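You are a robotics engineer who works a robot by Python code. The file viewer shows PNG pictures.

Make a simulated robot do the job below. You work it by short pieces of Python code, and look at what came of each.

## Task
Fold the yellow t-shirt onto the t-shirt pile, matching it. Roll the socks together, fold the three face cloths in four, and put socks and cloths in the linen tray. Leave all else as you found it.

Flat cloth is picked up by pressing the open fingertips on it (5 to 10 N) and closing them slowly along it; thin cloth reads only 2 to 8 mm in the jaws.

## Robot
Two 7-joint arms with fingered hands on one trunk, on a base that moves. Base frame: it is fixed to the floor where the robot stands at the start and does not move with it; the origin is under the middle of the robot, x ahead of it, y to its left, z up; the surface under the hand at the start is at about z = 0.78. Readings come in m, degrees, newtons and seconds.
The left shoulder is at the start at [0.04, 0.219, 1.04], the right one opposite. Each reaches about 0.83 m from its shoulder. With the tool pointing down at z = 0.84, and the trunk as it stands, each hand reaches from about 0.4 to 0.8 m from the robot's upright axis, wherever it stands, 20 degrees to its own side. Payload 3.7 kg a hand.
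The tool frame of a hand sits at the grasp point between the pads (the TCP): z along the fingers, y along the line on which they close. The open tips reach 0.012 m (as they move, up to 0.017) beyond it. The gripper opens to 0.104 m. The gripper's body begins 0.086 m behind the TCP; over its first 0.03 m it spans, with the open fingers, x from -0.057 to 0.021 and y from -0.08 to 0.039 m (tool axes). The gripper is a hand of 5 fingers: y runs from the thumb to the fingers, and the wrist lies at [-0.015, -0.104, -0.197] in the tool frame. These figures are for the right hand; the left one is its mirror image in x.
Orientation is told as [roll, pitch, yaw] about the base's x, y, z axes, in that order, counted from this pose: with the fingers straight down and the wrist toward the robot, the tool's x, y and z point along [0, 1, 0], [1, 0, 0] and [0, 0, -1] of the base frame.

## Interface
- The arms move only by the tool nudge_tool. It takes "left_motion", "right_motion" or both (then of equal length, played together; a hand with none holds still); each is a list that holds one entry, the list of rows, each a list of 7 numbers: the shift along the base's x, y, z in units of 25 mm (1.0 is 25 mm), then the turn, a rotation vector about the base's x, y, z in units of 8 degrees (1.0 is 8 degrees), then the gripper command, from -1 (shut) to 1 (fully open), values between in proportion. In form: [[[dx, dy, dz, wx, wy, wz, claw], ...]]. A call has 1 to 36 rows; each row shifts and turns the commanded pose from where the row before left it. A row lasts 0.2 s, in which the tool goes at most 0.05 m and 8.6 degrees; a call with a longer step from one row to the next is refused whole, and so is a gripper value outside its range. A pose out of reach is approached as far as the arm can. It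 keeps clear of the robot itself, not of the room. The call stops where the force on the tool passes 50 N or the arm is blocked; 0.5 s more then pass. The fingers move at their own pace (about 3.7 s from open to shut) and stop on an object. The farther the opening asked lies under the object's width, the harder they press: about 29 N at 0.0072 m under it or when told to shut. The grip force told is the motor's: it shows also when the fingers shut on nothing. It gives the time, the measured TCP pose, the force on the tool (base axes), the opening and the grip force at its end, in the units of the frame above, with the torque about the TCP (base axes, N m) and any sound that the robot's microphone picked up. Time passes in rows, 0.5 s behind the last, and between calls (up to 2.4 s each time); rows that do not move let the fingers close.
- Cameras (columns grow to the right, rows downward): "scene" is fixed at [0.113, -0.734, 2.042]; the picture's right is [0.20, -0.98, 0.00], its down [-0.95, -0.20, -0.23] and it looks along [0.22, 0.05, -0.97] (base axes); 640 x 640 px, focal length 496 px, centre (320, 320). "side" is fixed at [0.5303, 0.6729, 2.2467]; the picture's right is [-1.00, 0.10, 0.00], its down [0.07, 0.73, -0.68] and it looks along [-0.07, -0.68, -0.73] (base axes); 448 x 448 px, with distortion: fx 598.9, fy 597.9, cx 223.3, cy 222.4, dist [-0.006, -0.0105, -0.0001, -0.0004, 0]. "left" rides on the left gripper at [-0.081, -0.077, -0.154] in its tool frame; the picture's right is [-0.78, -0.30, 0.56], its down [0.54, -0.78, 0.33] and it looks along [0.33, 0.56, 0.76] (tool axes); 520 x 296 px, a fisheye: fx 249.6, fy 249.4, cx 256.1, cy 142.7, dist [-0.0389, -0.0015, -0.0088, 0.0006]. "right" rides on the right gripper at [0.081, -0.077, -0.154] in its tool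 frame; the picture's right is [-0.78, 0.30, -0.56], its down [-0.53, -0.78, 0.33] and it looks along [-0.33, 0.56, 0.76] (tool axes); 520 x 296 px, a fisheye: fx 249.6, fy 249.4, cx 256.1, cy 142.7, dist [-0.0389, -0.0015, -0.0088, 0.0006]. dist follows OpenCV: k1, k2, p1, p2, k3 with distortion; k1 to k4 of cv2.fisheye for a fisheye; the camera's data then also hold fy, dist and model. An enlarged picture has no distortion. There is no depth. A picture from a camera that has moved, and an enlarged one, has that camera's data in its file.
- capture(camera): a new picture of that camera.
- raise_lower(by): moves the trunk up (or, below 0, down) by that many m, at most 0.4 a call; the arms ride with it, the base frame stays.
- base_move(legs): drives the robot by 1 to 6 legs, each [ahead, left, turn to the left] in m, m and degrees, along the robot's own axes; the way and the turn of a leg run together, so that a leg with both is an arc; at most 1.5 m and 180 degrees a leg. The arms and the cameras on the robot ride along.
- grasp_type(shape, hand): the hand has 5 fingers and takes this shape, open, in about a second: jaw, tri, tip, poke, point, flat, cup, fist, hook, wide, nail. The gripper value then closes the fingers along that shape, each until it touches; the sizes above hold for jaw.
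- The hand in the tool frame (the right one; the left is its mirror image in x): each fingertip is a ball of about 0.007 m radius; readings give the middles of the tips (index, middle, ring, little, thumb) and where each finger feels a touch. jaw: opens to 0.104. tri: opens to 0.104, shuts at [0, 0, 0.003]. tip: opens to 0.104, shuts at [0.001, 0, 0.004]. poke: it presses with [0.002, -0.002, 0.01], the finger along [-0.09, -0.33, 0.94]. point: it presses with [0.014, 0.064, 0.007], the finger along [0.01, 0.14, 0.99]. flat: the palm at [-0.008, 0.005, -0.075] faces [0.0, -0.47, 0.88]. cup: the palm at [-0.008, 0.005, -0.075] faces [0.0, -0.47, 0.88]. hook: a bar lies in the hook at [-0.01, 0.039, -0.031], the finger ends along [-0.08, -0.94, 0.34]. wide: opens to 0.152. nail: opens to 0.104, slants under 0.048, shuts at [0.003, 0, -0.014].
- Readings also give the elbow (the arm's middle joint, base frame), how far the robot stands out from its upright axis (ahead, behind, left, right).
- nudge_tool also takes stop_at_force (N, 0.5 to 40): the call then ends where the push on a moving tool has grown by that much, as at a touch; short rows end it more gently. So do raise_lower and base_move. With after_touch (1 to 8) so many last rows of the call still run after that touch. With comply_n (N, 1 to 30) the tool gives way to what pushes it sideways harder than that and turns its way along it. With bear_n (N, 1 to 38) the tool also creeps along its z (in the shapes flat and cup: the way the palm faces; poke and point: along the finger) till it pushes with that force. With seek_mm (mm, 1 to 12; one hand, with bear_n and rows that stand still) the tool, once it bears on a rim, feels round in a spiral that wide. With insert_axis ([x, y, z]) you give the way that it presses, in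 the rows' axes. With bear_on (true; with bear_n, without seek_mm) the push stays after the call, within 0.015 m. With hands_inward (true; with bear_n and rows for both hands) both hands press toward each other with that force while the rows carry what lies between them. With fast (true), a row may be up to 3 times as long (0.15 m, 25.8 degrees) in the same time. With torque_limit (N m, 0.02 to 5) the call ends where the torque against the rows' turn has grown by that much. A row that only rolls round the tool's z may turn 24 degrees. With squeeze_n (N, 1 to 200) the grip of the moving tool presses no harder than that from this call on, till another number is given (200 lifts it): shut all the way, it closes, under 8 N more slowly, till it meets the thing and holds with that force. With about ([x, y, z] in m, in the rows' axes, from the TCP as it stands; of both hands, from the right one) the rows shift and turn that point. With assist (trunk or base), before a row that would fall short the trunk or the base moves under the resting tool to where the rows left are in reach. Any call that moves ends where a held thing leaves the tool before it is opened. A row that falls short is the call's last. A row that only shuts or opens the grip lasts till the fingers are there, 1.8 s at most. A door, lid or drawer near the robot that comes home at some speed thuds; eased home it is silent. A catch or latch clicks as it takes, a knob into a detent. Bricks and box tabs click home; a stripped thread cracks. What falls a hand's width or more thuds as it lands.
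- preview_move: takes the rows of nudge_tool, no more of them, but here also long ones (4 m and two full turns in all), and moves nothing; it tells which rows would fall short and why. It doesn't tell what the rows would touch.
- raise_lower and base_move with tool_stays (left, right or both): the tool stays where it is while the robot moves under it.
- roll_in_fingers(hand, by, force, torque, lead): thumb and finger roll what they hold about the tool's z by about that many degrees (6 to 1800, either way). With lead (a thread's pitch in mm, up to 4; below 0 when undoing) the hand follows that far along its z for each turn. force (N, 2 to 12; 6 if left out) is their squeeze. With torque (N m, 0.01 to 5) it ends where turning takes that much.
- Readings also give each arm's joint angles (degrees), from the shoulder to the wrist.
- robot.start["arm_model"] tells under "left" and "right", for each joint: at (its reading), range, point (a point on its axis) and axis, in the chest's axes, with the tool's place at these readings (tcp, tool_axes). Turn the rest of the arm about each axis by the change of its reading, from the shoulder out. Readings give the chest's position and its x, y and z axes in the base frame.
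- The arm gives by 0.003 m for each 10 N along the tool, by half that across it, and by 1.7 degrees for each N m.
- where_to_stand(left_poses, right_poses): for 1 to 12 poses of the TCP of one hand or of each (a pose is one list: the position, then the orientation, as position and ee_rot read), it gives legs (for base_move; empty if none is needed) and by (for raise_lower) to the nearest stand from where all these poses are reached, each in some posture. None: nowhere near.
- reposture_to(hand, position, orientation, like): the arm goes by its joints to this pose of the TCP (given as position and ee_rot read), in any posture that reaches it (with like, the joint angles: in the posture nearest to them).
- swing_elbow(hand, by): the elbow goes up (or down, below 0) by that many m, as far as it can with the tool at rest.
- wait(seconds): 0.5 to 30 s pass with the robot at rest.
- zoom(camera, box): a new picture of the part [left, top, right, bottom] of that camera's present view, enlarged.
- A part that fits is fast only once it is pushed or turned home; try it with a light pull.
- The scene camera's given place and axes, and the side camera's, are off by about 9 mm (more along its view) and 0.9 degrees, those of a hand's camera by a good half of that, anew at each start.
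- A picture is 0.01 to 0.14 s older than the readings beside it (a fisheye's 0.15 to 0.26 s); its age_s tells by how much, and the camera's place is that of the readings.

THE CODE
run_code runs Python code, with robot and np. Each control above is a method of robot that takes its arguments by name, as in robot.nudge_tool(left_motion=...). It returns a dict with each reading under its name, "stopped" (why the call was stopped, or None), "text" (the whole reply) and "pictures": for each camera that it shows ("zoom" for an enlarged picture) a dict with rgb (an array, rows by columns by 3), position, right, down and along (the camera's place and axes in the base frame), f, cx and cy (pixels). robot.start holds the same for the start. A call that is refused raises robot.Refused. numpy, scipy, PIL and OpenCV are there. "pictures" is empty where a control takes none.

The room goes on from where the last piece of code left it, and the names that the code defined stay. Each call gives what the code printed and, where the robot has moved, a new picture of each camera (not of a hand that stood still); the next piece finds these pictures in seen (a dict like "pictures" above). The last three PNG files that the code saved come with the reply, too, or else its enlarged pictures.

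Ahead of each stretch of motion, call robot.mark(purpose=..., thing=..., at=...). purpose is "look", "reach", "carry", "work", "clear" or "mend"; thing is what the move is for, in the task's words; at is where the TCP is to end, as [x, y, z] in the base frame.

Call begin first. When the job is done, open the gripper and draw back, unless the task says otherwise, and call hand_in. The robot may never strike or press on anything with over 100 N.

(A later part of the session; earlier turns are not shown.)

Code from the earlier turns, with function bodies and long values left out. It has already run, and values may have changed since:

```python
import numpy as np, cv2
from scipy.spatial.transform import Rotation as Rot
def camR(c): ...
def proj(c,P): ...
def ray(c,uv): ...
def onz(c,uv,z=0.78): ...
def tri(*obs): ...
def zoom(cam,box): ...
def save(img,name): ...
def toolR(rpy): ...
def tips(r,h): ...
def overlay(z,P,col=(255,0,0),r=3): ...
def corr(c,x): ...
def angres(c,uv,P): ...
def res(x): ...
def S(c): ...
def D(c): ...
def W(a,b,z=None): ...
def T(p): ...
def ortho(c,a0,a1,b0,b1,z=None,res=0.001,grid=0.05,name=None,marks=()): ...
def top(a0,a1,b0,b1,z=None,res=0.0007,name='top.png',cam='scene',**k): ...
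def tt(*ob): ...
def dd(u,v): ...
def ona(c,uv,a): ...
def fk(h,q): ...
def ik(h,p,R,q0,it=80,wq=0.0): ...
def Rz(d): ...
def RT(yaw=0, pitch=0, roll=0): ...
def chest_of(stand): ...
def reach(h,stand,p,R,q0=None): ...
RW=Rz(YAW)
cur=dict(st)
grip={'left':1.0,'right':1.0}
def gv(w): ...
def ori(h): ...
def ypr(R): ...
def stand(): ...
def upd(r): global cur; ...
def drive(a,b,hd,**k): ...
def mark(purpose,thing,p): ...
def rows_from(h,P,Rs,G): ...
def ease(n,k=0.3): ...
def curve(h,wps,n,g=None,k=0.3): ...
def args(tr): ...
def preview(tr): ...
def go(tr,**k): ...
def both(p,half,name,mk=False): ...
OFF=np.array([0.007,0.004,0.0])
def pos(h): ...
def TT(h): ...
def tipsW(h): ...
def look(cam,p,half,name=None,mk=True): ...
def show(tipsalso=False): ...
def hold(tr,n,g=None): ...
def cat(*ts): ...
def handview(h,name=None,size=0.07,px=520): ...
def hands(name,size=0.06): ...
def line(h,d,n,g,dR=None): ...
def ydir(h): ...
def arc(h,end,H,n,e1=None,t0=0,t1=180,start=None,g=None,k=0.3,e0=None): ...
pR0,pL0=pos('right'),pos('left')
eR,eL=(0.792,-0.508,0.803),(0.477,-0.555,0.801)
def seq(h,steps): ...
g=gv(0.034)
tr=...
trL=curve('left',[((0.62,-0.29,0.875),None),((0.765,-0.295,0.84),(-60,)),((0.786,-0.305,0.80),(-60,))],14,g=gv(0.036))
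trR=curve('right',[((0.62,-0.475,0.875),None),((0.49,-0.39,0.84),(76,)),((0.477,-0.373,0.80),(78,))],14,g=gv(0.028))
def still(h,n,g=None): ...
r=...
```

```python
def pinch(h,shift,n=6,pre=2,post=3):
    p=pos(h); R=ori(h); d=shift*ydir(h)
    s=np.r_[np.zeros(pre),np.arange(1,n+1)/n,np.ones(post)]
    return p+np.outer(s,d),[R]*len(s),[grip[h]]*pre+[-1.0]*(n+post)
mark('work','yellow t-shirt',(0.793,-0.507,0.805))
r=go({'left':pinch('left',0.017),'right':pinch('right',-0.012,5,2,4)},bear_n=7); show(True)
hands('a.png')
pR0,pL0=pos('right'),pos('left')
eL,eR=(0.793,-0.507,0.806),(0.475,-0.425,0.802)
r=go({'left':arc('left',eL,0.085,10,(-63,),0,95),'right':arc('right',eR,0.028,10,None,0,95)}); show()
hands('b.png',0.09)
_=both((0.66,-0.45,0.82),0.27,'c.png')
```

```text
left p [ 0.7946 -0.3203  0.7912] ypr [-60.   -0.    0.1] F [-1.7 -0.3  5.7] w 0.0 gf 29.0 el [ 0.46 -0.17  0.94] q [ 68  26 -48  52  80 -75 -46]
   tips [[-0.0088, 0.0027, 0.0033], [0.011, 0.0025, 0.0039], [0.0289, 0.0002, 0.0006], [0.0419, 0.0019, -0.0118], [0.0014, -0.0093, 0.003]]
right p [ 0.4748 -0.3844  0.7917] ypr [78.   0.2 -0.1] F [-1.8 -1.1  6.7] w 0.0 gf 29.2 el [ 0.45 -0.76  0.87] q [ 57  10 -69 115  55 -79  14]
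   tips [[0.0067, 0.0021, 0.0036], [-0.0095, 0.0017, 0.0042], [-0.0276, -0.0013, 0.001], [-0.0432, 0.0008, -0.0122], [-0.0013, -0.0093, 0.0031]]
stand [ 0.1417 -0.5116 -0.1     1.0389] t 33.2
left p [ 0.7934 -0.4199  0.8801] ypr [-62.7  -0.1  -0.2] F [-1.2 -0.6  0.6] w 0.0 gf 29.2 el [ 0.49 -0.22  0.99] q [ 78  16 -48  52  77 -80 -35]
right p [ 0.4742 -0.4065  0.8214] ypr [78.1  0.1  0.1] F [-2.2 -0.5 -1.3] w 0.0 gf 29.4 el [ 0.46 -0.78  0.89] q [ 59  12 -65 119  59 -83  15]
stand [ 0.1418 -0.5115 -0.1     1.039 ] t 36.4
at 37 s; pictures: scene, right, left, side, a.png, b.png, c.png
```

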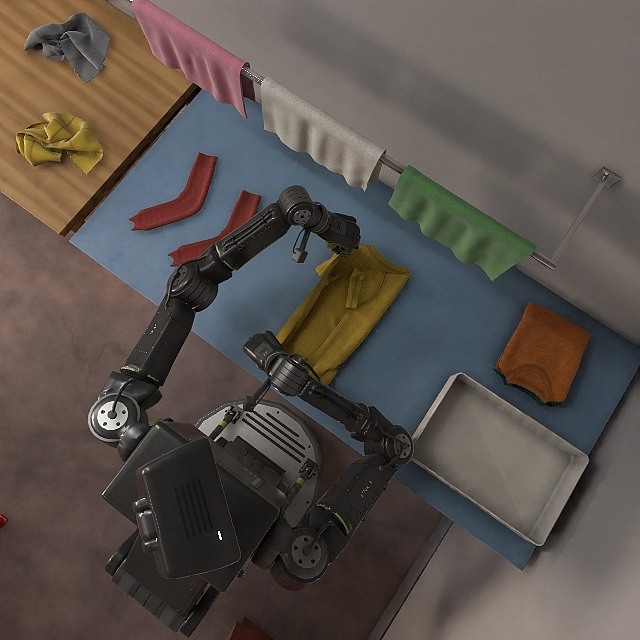

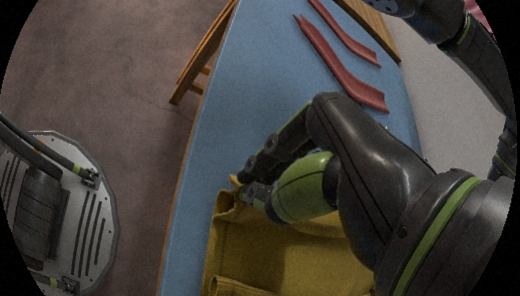

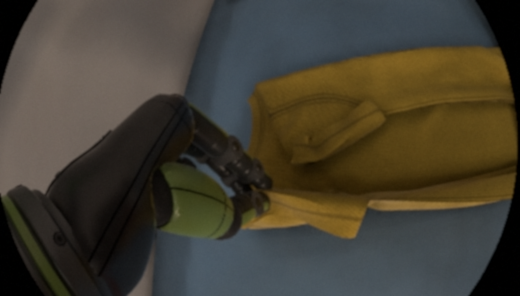

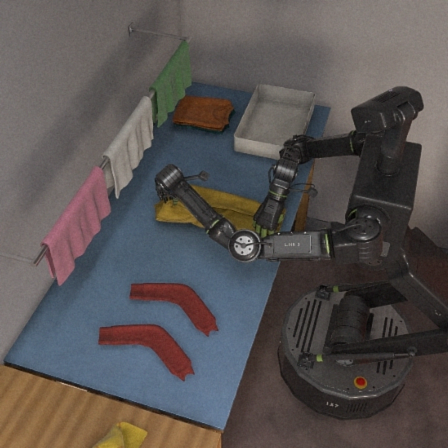

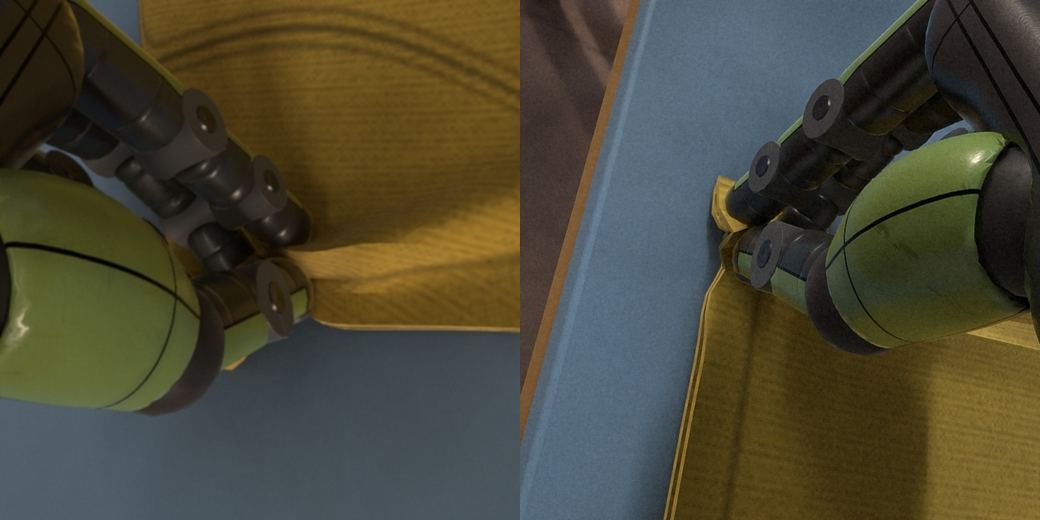

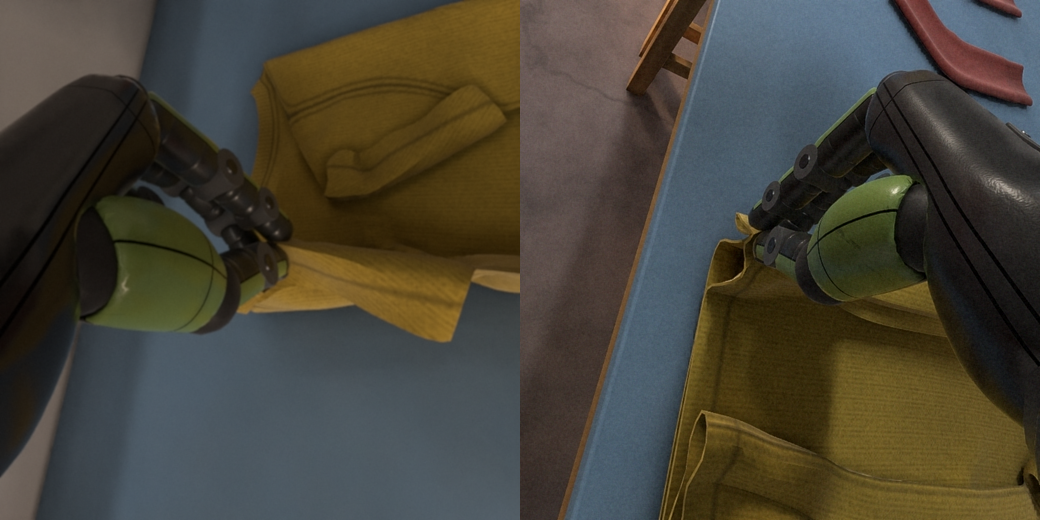

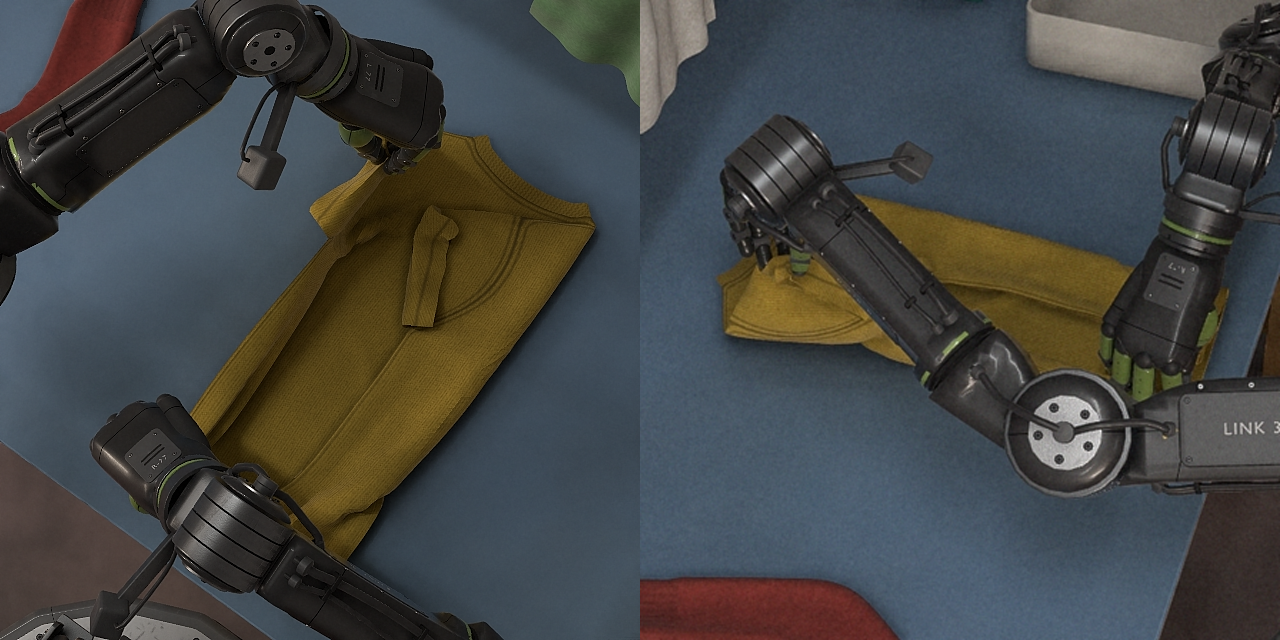

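```python
eL,eR=(0.793,-0.505,0.810),(0.475,-0.432,0.803)
r=go({'left':arc('left',eL,0.08,9,(-65,),95,180,start=pL0),'right':arc('right',eR,0.026,9,None,95,180,start=pR0)}); show()
hands('b.png',0.09)
_=top(0.38,1.0,-0.85,-0.2,name='c.png')
_=top(0.38,1.0,-0.85,-0.2,name='a.png',cam='side')
```

```text
left p [ 0.7925 -0.5053  0.8097] ypr [-65.1   0.1   0. ] F [-1.3 -0.9  1.4] w 0.0 gf 28.6 el [ 0.49 -0.28  0.96] q [ 74   6 -53  45  75 -71 -36]
right p [ 0.4748 -0.4321  0.803 ] ypr [78.1  0.1  0.1] F [-2.3 -0.4 -0.8] w 0.0 gf 29.3 el [ 0.45 -0.81  0.88] q [ 56  17 -65 122  59 -81  12]
stand [ 0.1418 -0.5115 -0.1     1.0395] t 41.6
the right forearm leant on something, up to 5 N
at 42 s; pictures: scene, right, left, side, b.png, c.png, a.png
```

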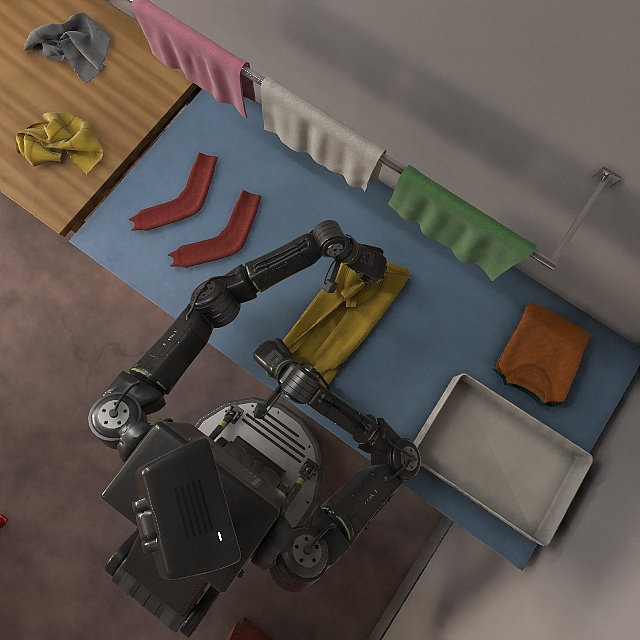

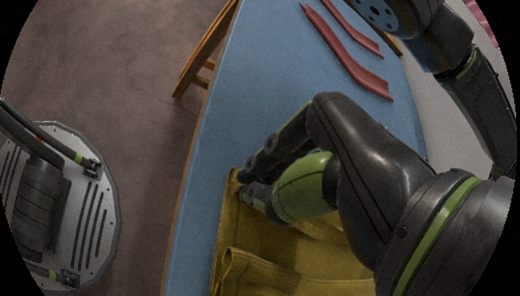

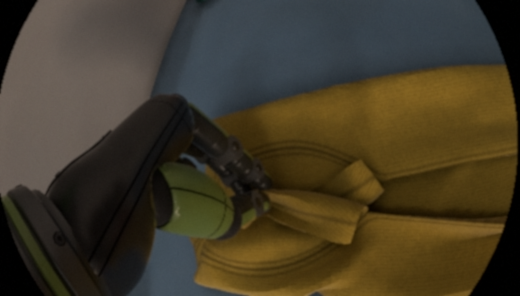

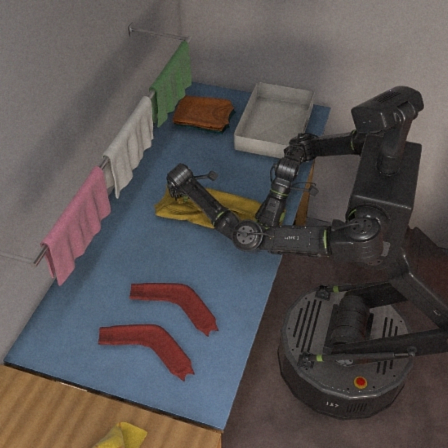

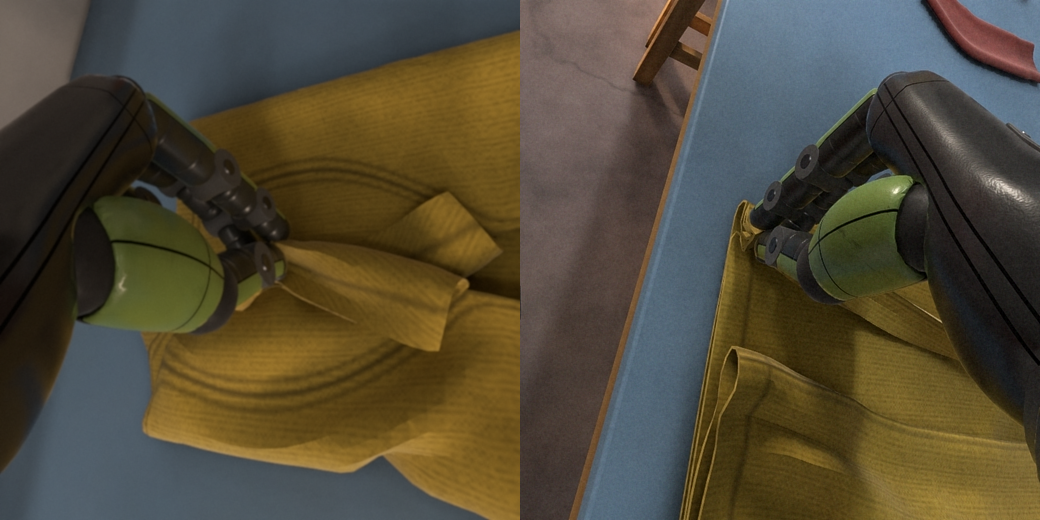

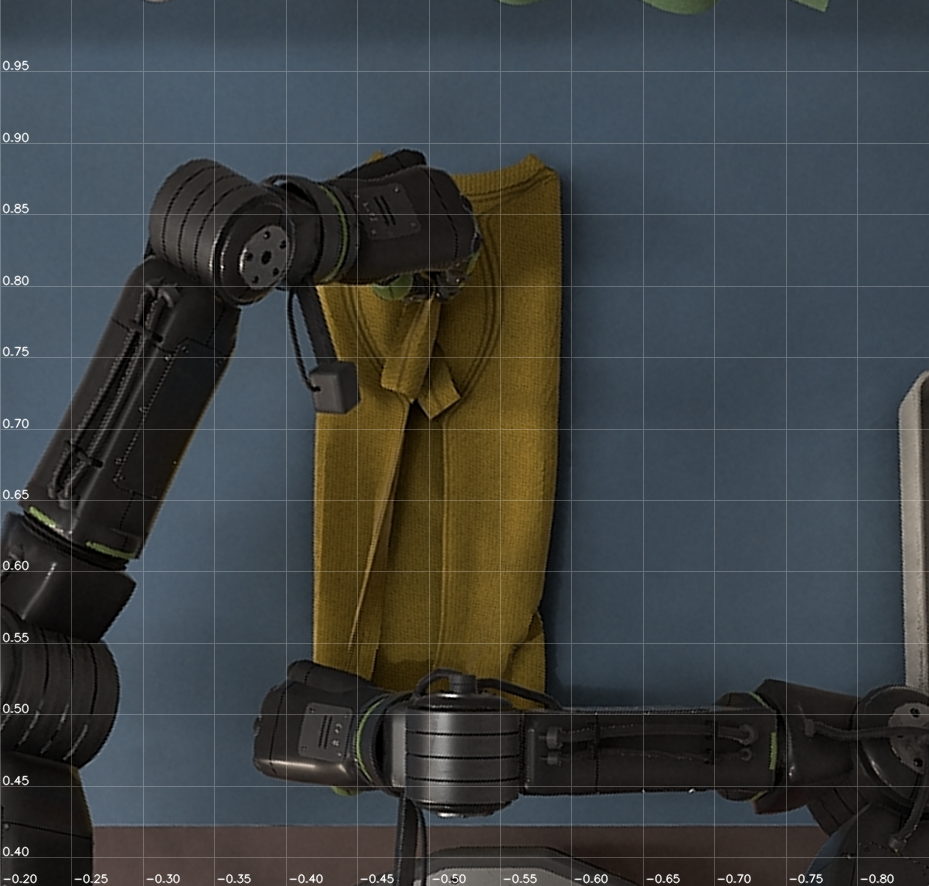

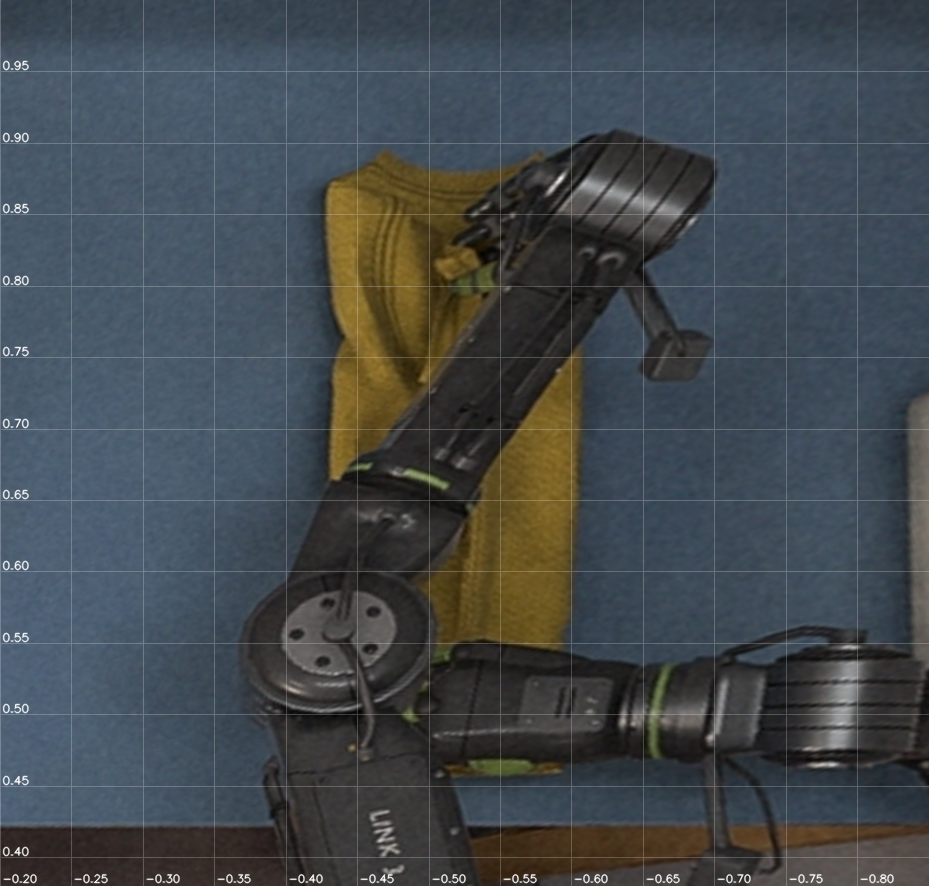

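```python
_=top(0.38,0.85,-1.3,-0.7,z=0.853,name='c.png')
def chest():
    return T(cur['chest position'])+OFF, RW.T@np.array(cur['chest axes']).T
def joints(h,q=None):
    c,Rc=chest(); x,R,P,A=fk(h,cur[h+'_joint angles'] if q is None else q); return c+P@Rc.T
print(joints('right'))
J=joints('right'); sh,el,wr=J[1],J[3],J[5]; ax=(wr-sh)/np.linalg.norm(wr-sh)
for d in(-30,-20,-10,10,20,30): print(d,sh+Rot.from_rotvec(ax*np.radians(d)).apply(el-sh))
c,Rc=chest()
for dz in (0.04,0.08,0.12):
    q,e=ik('right',Rc.T@(pos('right')-c-[0,0,dz]),Rc.T@ori('right'),cur['right_joint angles']); ql,el_=ik('left',Rc.T@(pos('left')-c-[0,0,dz]),Rc.T@ori('left'),cur['left_joint angles'])
    print(dz,e,joints('right',q)[3]+[0,0,dz],el_,ql.round(0))
_=look('scene',(0.47,-0.82,0.86),0.15,'a.png')
```

```text
[[ 0.195  -0.6556  1.0405]
 [ 0.195  -0.7241  1.0406]
 [ 0.2706 -0.7525  0.9902]
 [ 0.4561 -0.8015  0.8765]
 [ 0.4721 -0.7137  0.9116]
 [ 0.4671 -0.5359  1.0011]
 [ 0.4739 -0.5036  0.957 ]]
-30 [ 0.4927 -0.8283  1.0008]
-20 [ 0.4845 -0.8256  0.9571]
-10 [ 0.4722 -0.8166  0.9152]
10 [ 0.4368 -0.7808  0.8421]
20 [ 0.4148 -0.7552  0.813 ]
30 [ 0.3908 -0.7253  0.7902]
0.04 2.0064234813325467e-05 [ 0.4395 -0.8112  0.897 ] 9.68126600836455e-05 [ 71.   5. -54.  42.  74. -67. -40.]
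0.08 0.00019327361930059157 [ 0.4239 -0.817   0.9204] 4.469069756678305e-05 [ 68.   3. -54.  38.  74. -63. -44.]
0.12 4.397060502127779e-06 [ 0.4091 -0.8202  0.9461] 0.0002771897770960947 [ 66.   0. -54.  31.  75. -59. -50.]
at 42 s; pictures: c.png, a.png
```

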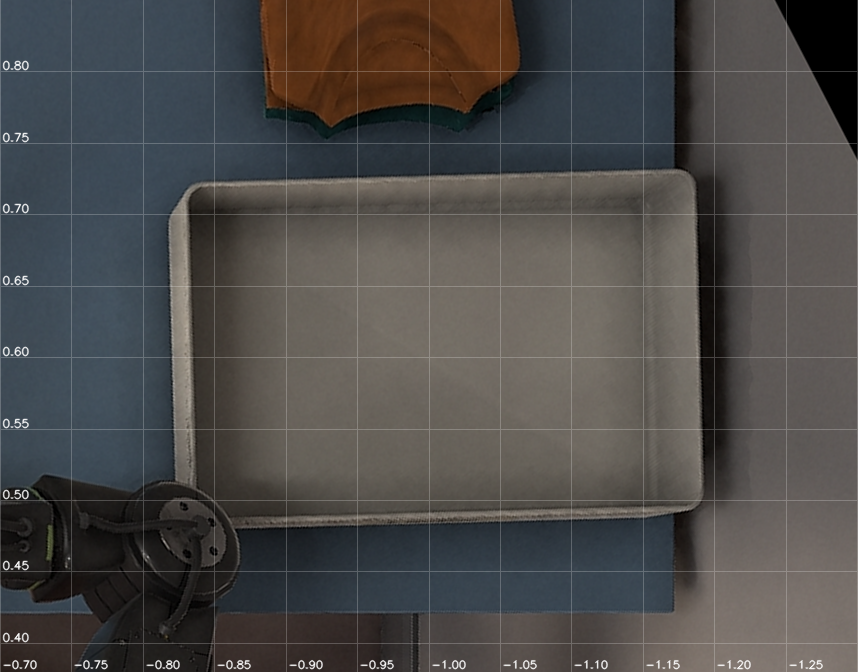

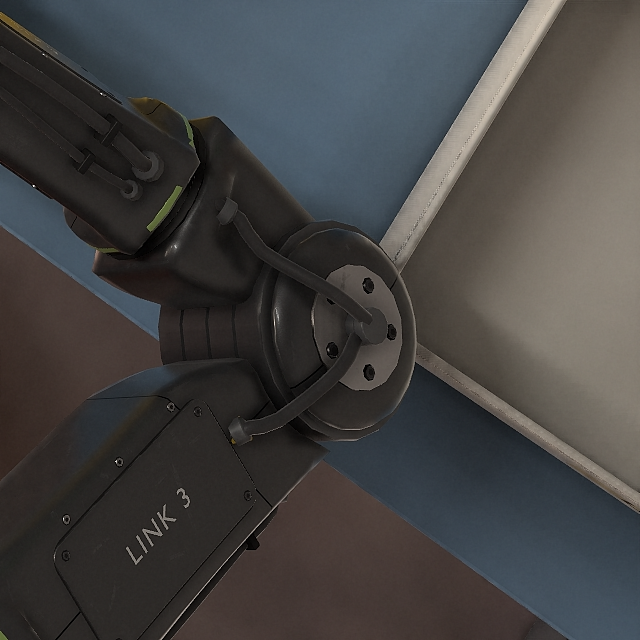

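```python
mark('mend','linen tray',tuple(pos('right')))
r=upd(robot.swing_elbow(hand='right',by=0.13)); show()
```

```text
left p [ 0.7923 -0.5062  0.8094] ypr [-65.1  -0.    0. ] F [-1.  -1.1  0.9] w 0.0 gf 28.3 el [ 0.49 -0.28  0.96] q [ 74   6 -53  45  75 -71 -36]
right p [ 0.475  -0.4324  0.8026] ypr [77.9 -0.1  0.1] F [-2.1 -0.2 -0.4] w 0.0 gf 28.5 el [ 0.48 -0.83  1.  ] q [ 82  23 -90 122  67 -57  25]
stand [ 0.1418 -0.5115 -0.1     1.0385] t 42.8
at 43 s; pictures: scene, side
```

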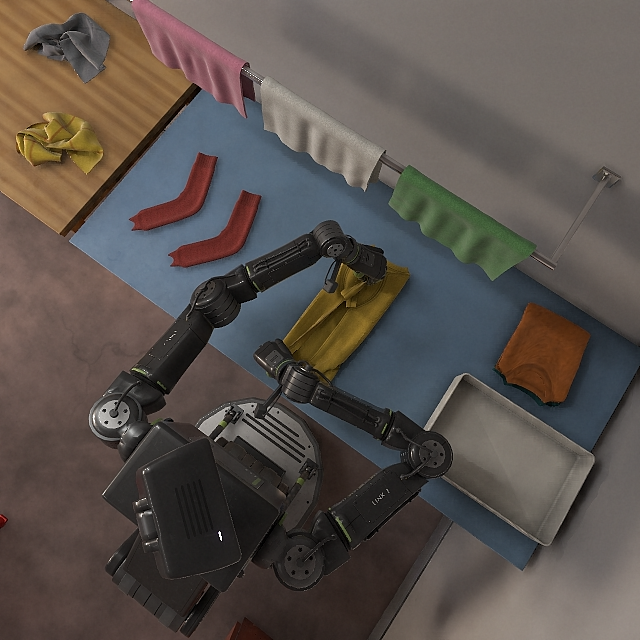

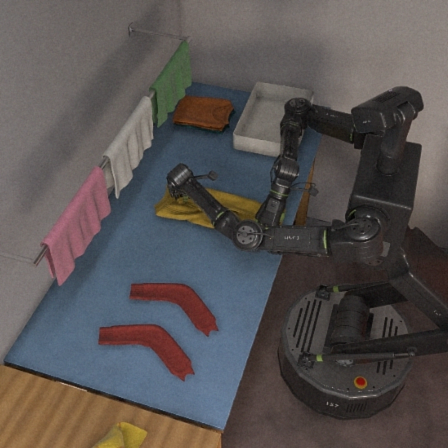

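```python
g=gv(0.030)
tr={'left':seq('left',[(6,(0.792,-0.515,0.808),None,g),(5,(0.788,-0.555,0.810),None,g),(4,(0.785,-0.54,0.86),(-60,),g),(6,(0.78,-0.40,0.89),(-35,),g)]),
    'right':seq('right',[(6,(0.475,-0.442,0.802),None,g),(5,(0.476,-0.478,0.805),None,g),(4,(0.51,-0.54,0.86),(70,),g),(6,(0.66,-0.68,0.90),(40,),g)])}
preview(tr)
mark('clear','yellow t-shirt',(0.78,-0.40,0.89))
r=go(tr); show()
_=both((0.66,-0.5,0.8),0.26,'b.png')
_=top(0.38,1.0,-0.85,-0.2,name='c.png')
```

```text
every row is in reach
left fingertips at the last pose, as now bent (base frame): [[0.546, -0.685, 0.887], [0.56, -0.676, 0.887], [0.573, -0.663, 0.89], [0.586, -0.658, 0.903], [0.545, -0.671, 0.888]]
right fingertips at the last pose, as now bent (base frame): [[0.327, -0.88, 0.896], [0.333, -0.896, 0.895], [0.335, -0.914, 0.899], [0.341, -0.928, 0.912], [0.32, -0.89, 0.897]]
left p [ 0.7804 -0.4004  0.8906] ypr [-34.9   0.1   0.1] F [-0.8 -0.6  0.5] w 0.0319 gf 0.0 el [ 0.47 -0.17  0.97] q [ 75  25 -52  74  63 -78   4]
right p [ 0.66   -0.6812  0.9008] ypr [40.3 -0.   0.1] F [-1.8 -0.1 -0.6] w 0.0288 gf 0.0 el [ 0.39 -0.98  1.05] q [ 92  55 -81 106  86 -64  13]
stand [ 0.1418 -0.5115 -0.1     1.0387] t 47.6
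at 48 s; pictures: scene, right, left, side, b.png, c.png
```

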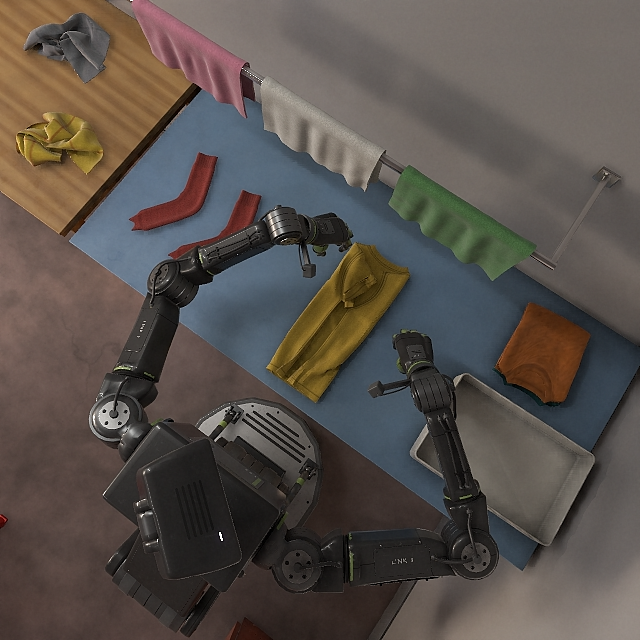

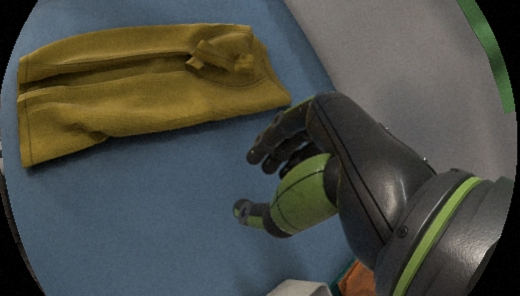

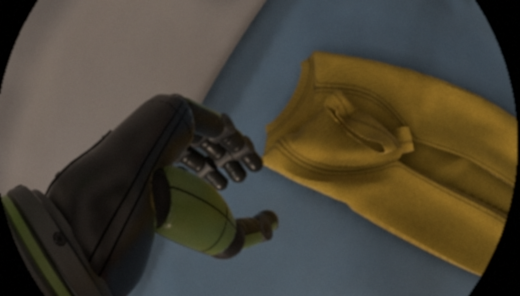

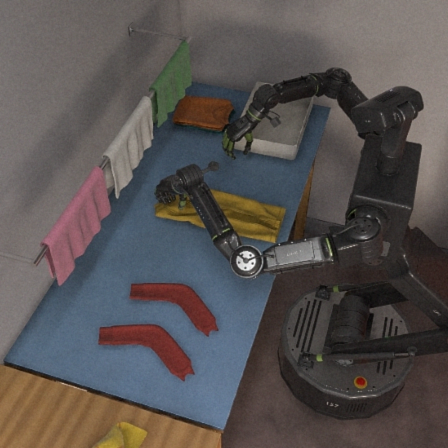

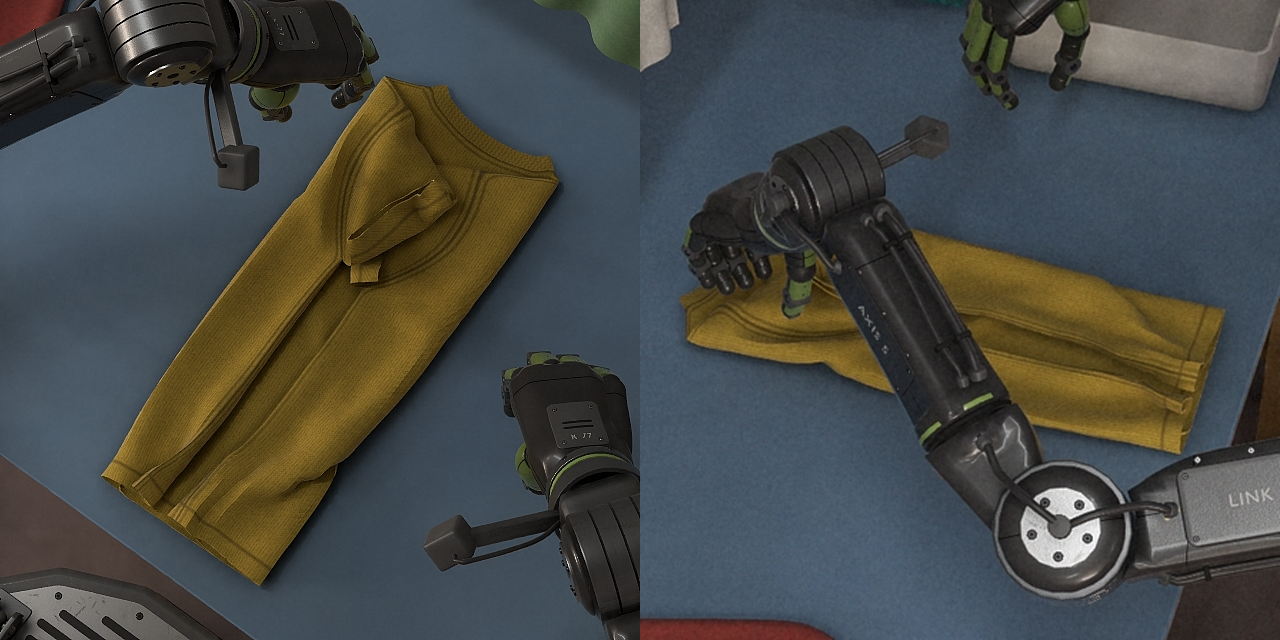

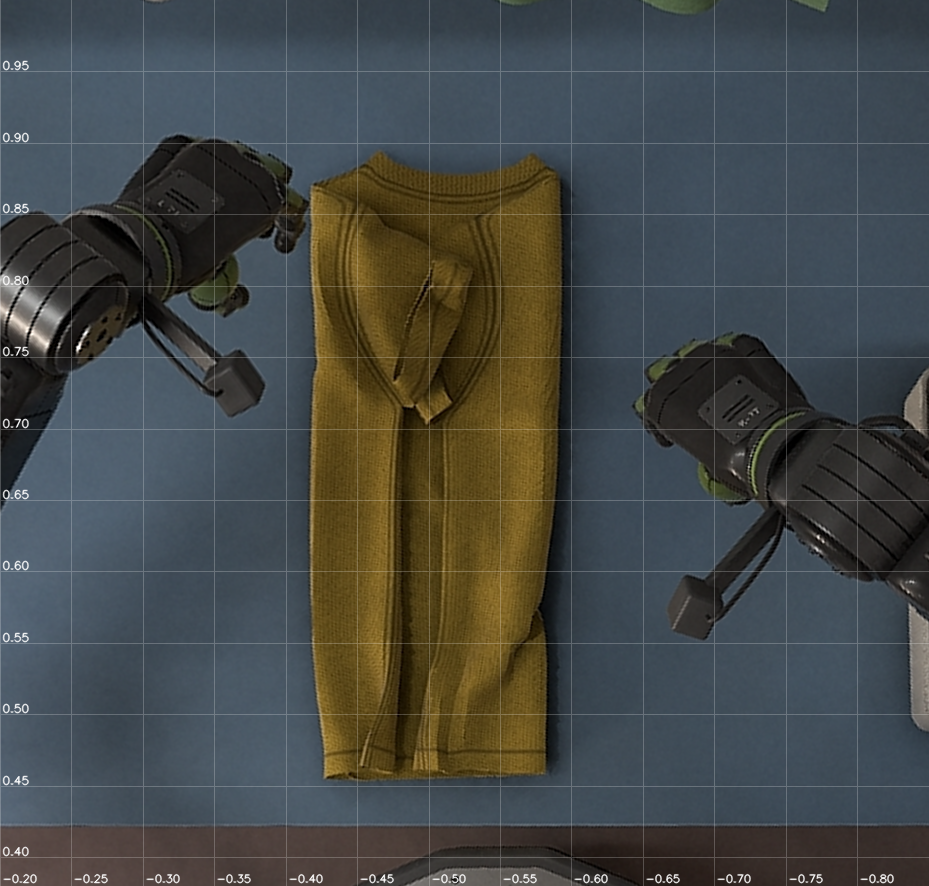

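```python
g=gv(0.030)
trL=curve('left',[((0.843,-0.433,0.85),(-27,)),((0.853,-0.438,0.808),(-26,))],11,g=g)
trR=curve('right',[((0.80,-0.61,0.885),None),((0.85,-0.576,0.845),(27,)),((0.858,-0.572,0.808),(26,))],11,g=g)
pv=preview({'left':trL,'right':trR})
def foldpath(h,end,H,n,e1=None,start=None,e0=None,u0=0,u1=1,tri=0.5,g=None,k=0.3):
    p0=pos(h) if start is None else np.array(start,float); p1=np.array(end,float)
    u=u0+(u1-u0)*ease(n,k); th=np.pi*u; s=(1-np.cos(th))/2*(1-tri)+tri*u
    x=2*s-1; z=(1-tri)*np.sin(th)+tri*(np.sqrt(1+0.04)-np.sqrt(x*x+0.04))/(np.sqrt(1.04)-0.2)
    P=p0+np.outer(s,p1-p0); P[:,2]+=H*z
    E0=ypr(ori(h)) if e0 is None else np.array(list(e0)+[0]*(3-len(e0)),float); E1=E0 if e1 is None else np.array(list(e1)+[0]*(3-len(e1)),float)
    return P,[RT(*(E0+(E1-E0)*x)) for x in u],[grip[h] if g is None else g]*n
fL=foldpath('left',(0.495,-0.436,0.812),0.15,20,(-32,),start=(0.853,-0.438,0.808),e0=(-26,),g=g); fR=foldpath('right',(0.495,-0.572,0.812),0.15,20,(32,),start=(0.858,-0.572,0.808),e0=(26,),g=g)
def ext(t,p,n,e=None):
    P,Rs,G=t; s=np.arange(1,n+1)/n
    E0=ypr(Rs[-1]); E1=E0 if e is None else np.array(list(e)+[0]*(3-len(e)),float)
    return cat(t,(P[-1]+np.outer(s,np.array(p)-P[-1]),[RT(*(E0+(E1-E0)*x)) for x in s],[G[-1]]*n))
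pv=preview({'left':ext(cat(trL,fL),(0.44,-0.436,0.815),4),'right':ext(cat(trR,fR),(0.44,-0.572,0.815),4)})
```

```text
every row is in reach
left fingertips at the last pose, as now bent (base frame): [[0.611, -0.762, 0.804], [0.624, -0.751, 0.804], [0.637, -0.741, 0.807], [0.65, -0.733, 0.82], [0.586, -0.724, 0.805]]
right fingertips at the last pose, as now bent (base frame): [[0.575, -0.858, 0.804], [0.576, -0.875, 0.804], [0.577, -0.891, 0.808], [0.579, -0.907, 0.82], [0.53, -0.866, 0.805]]
left hand would fall short: row 32, 33, 34, 35 (row 32: joint 4 at its end (1 is at the shoulder); short by 0.006 m and 0.0 degrees; the last pose is in reach with the trunk moved by 0.15 m; with assist the robot looks for a place from which the rows are in reach)
right hand would fall short: row 32, 33, 34, 35 (row 32: joint 4 at its end (1 is at the shoulder); short by 0.004 m and 0.0 degrees; the last pose is in reach with the trunk moved by 0.15 m; with assist the robot looks for a place from which the rows are in reach)
left fingertips at the last pose, as now bent (base frame): [[0.23, -0.597, 0.811], [0.244, -0.587, 0.811], [0.259, -0.578, 0.814], [0.272, -0.571, 0.827], [0.21, -0.556, 0.812]]
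right fingertips at the last pose, as now bent (base frame): [[0.19, -0.69, 0.811], [0.193, -0.707, 0.811], [0.196, -0.723, 0.815], [0.199, -0.738, 0.827], [0.147, -0.702, 0.812]]
at 48 s; pictures: scene, side
```

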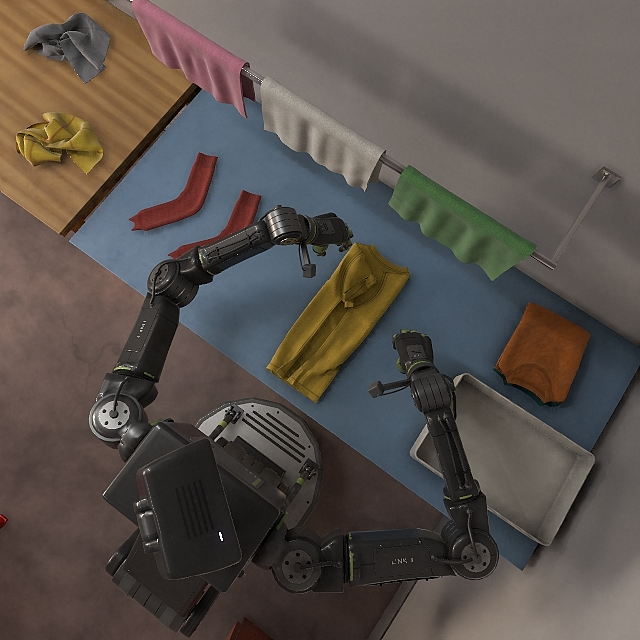

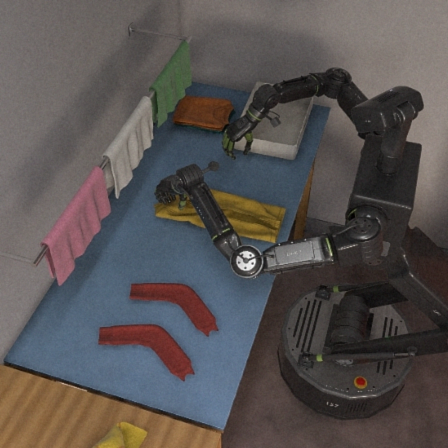

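```python
mark('reach','yellow t-shirt',(0.858,-0.572,0.795))
r=go({'left':trL,'right':trR}); show()
if not r['stopped']:
    r=go({'left':still('left',6),'right':still('right',6)},bear_n=7); show(True)
hands('a.png')
_=top(0.6,1.0,-0.7,-0.3,res=0.0005,name='c.png',marks=list(TT('left'))+list(TT('right')))
```

```text
left p [ 0.8536 -0.4374  0.8075] ypr [-26.2  -0.3  -0. ] F [-0.6 -0.1  0.2] w 0.0319 gf 0.1 el [ 0.49 -0.26  0.97] q [ 75   9 -57  46  56 -63   3]
right p [ 0.859  -0.5708  0.8073] ypr [25.7 -0.1 -0.1] F [-1.2 -0.2 -0.8] w 0.0288 gf 0.1 el [ 0.5  -0.77  1.02] q [ 86  11 -88  42  82 -51   8]
stand [ 0.1417 -0.5116 -0.1     1.0382] t 50.5
left p [ 0.8526 -0.4379  0.7926] ypr [-26.1  -0.2   0. ] F [-0.2  0.1  3.6] w 0.0319 gf 0.0 el [ 0.49 -0.26  0.96] q [ 74   9 -57  45  55 -61   3]
   tips [[-0.0061, 0.0218, 0.0041], [0.0111, 0.0221, 0.0045], [0.0287, 0.0232, 0.0009], [0.0434, 0.0248, -0.0112], [-0.0001, -0.0229, 0.0034]]
right p [ 0.8587 -0.5703  0.7933] ypr [25.7 -0.  -0.1] F [-1.7 -0.6  6.8] w 0.0293 gf 0.1 el [ 0.5  -0.77  1.01] q [ 84  10 -87  41  81 -50   7]
   tips [[0.0064, 0.0228, 0.0038], [-0.011, 0.0218, 0.0041], [-0.0277, 0.0226, 0.0005], [-0.0428, 0.0244, -0.0119], [-0.0011, -0.0228, 0.0034]]
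stand [ 0.1418 -0.5115 -0.1     1.0384] t 52.1
at 52 s; pictures: scene, right, left, side, a.png, c.png
```

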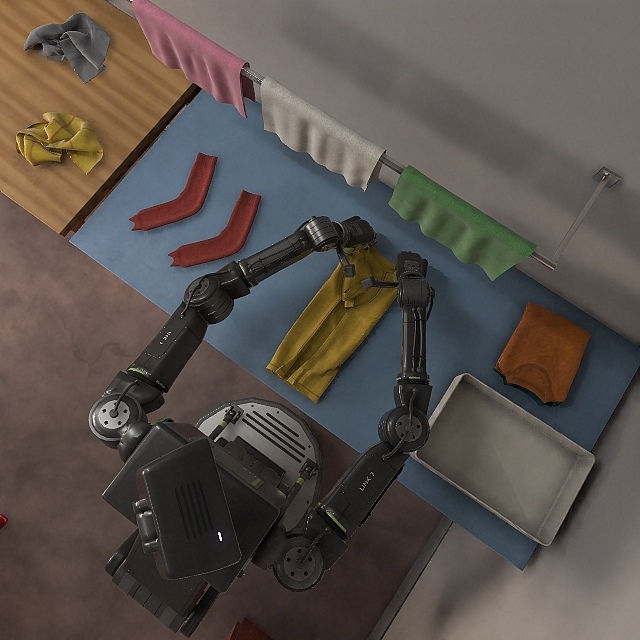

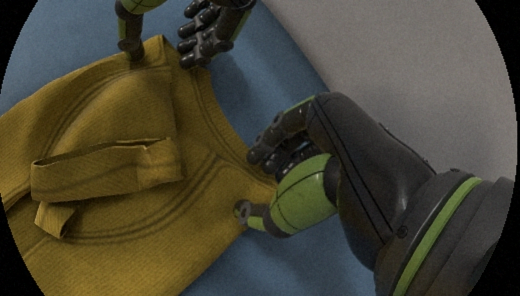

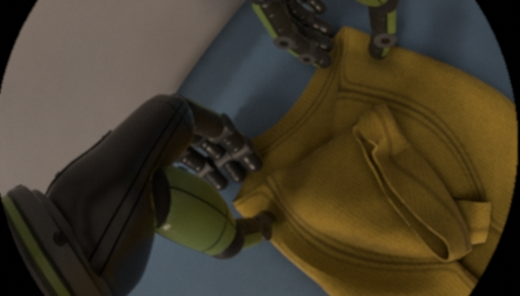

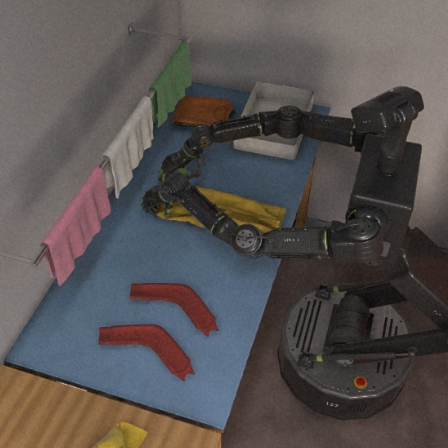

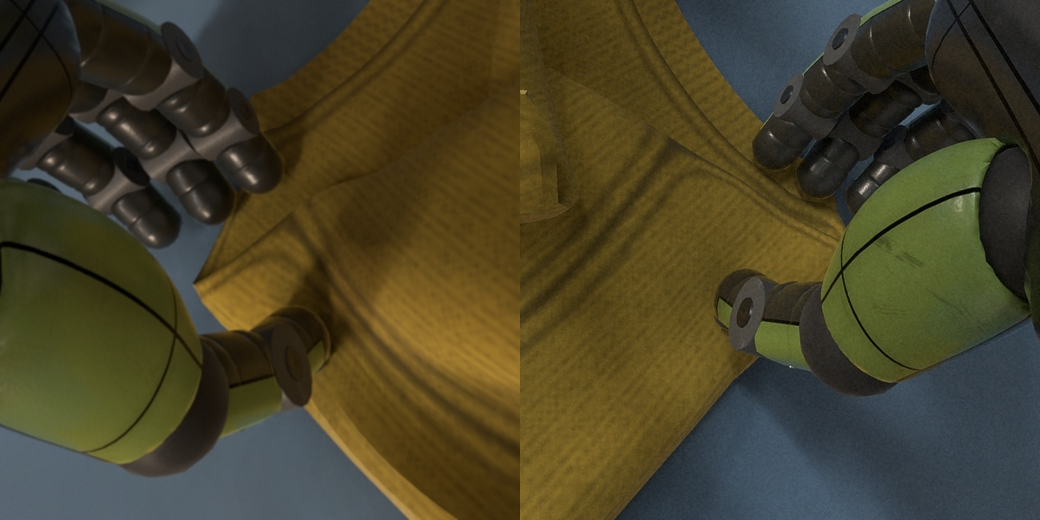

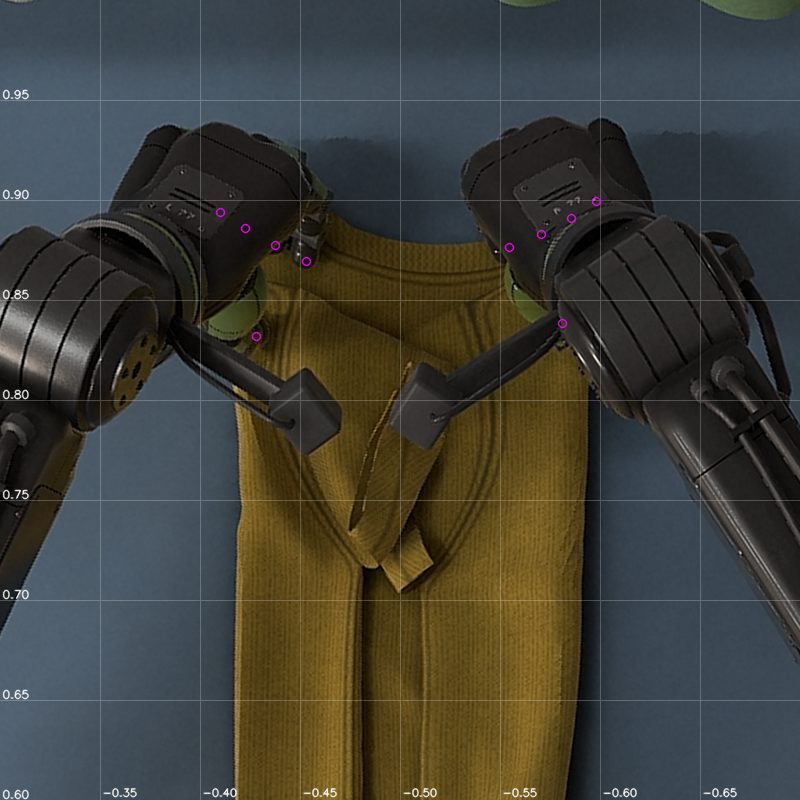

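```python
mark('work','yellow t-shirt',(0.495,-0.572,0.812))
r=go({'left':pinch('left',-0.011,5,3,4),'right':pinch('right',-0.011,5,3,4)},bear_n=7); show(True)
hands('a.png')
pL0,pR0=pos('left'),pos('right')
eL,eR=np.array([0.495,pL0[1]-0.002,0.812]),np.array([0.495,pR0[1]+0.002,0.812])
tr={'left':foldpath('left',eL,0.155,11,(-28,10),u1=0.42),'right':foldpath('right',eR,0.155,11,(28,10),u1=0.42)}
print(tr['left'][0])
r=go(tr); show()
hands('b.png',0.1)
_=both((0.66,-0.5,0.85),0.26,'c.png')
```

```text
left p [ 0.8432 -0.4346  0.7926] ypr [-26.4   0.1   0. ] F [-2.  -1.2  6.1] w 0.0 gf 29.1 el [ 0.49 -0.24  0.95] q [ 72  12 -57  50  55 -62   5]
   tips [[-0.0078, 0.0045, 0.0054], [0.013, 0.0031, 0.0055], [0.0276, 0.0005, 0.0002], [0.043, 0.002, -0.0121], [0.0015, -0.0055, 0.0032]]
right p [ 0.8488 -0.575   0.7944] ypr [25.7  0.1  0. ] F [-0.8 -0.6  6.4] w 0.0 gf 28.6 el [ 0.5  -0.78  1.01] q [ 85  13 -88  47  79 -50  11]
   tips [[0.0076, 0.0033, 0.0049], [-0.007, 0.0029, 0.0036], [-0.028, 0.0012, -0.0002], [-0.0421, 0.0013, -0.0121], [0.0008, -0.009, 0.003]]
stand [ 0.1417 -0.5116 -0.1     1.0383] t 54.9
[[ 0.8405 -0.4346  0.7978]
 [ 0.8339 -0.4346  0.8095]
 [ 0.8236 -0.4347  0.8261]
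 [ 0.8108 -0.4348  0.8443]
 [ 0.7962 -0.4349  0.8629]
 [ 0.7801 -0.435   0.8813]
 [ 0.7625 -0.4351  0.8992]
 [ 0.7437 -0.4352  0.9163]
 [ 0.7252 -0.4353  0.9311]
 [ 0.7111 -0.4354  0.9408]
 [ 0.7047 -0.4354  0.9448]]
left p [ 0.705  -0.4335  0.9412] ypr [-26.8   4.1  -0.3] F [-0.6 -0.7  0.2] w 0.0 gf 28.8 el [ 0.47 -0.16  0.98] q [ 75  28 -52  99  57 -87  30]
right p [ 0.7077 -0.575   0.9403] ypr [26.6  4.  -0.2] F [-1.   0.5 -0.6] w 0.0 gf 28.6 el [ 0.45 -0.9   1.09] q [100  35 -86  98  73 -66  41]
stand [ 0.1417 -0.5116 -0.1     1.0394] t 57.6
at 58 s; pictures: scene, right, left, side, a.png, b.png, c.png
```

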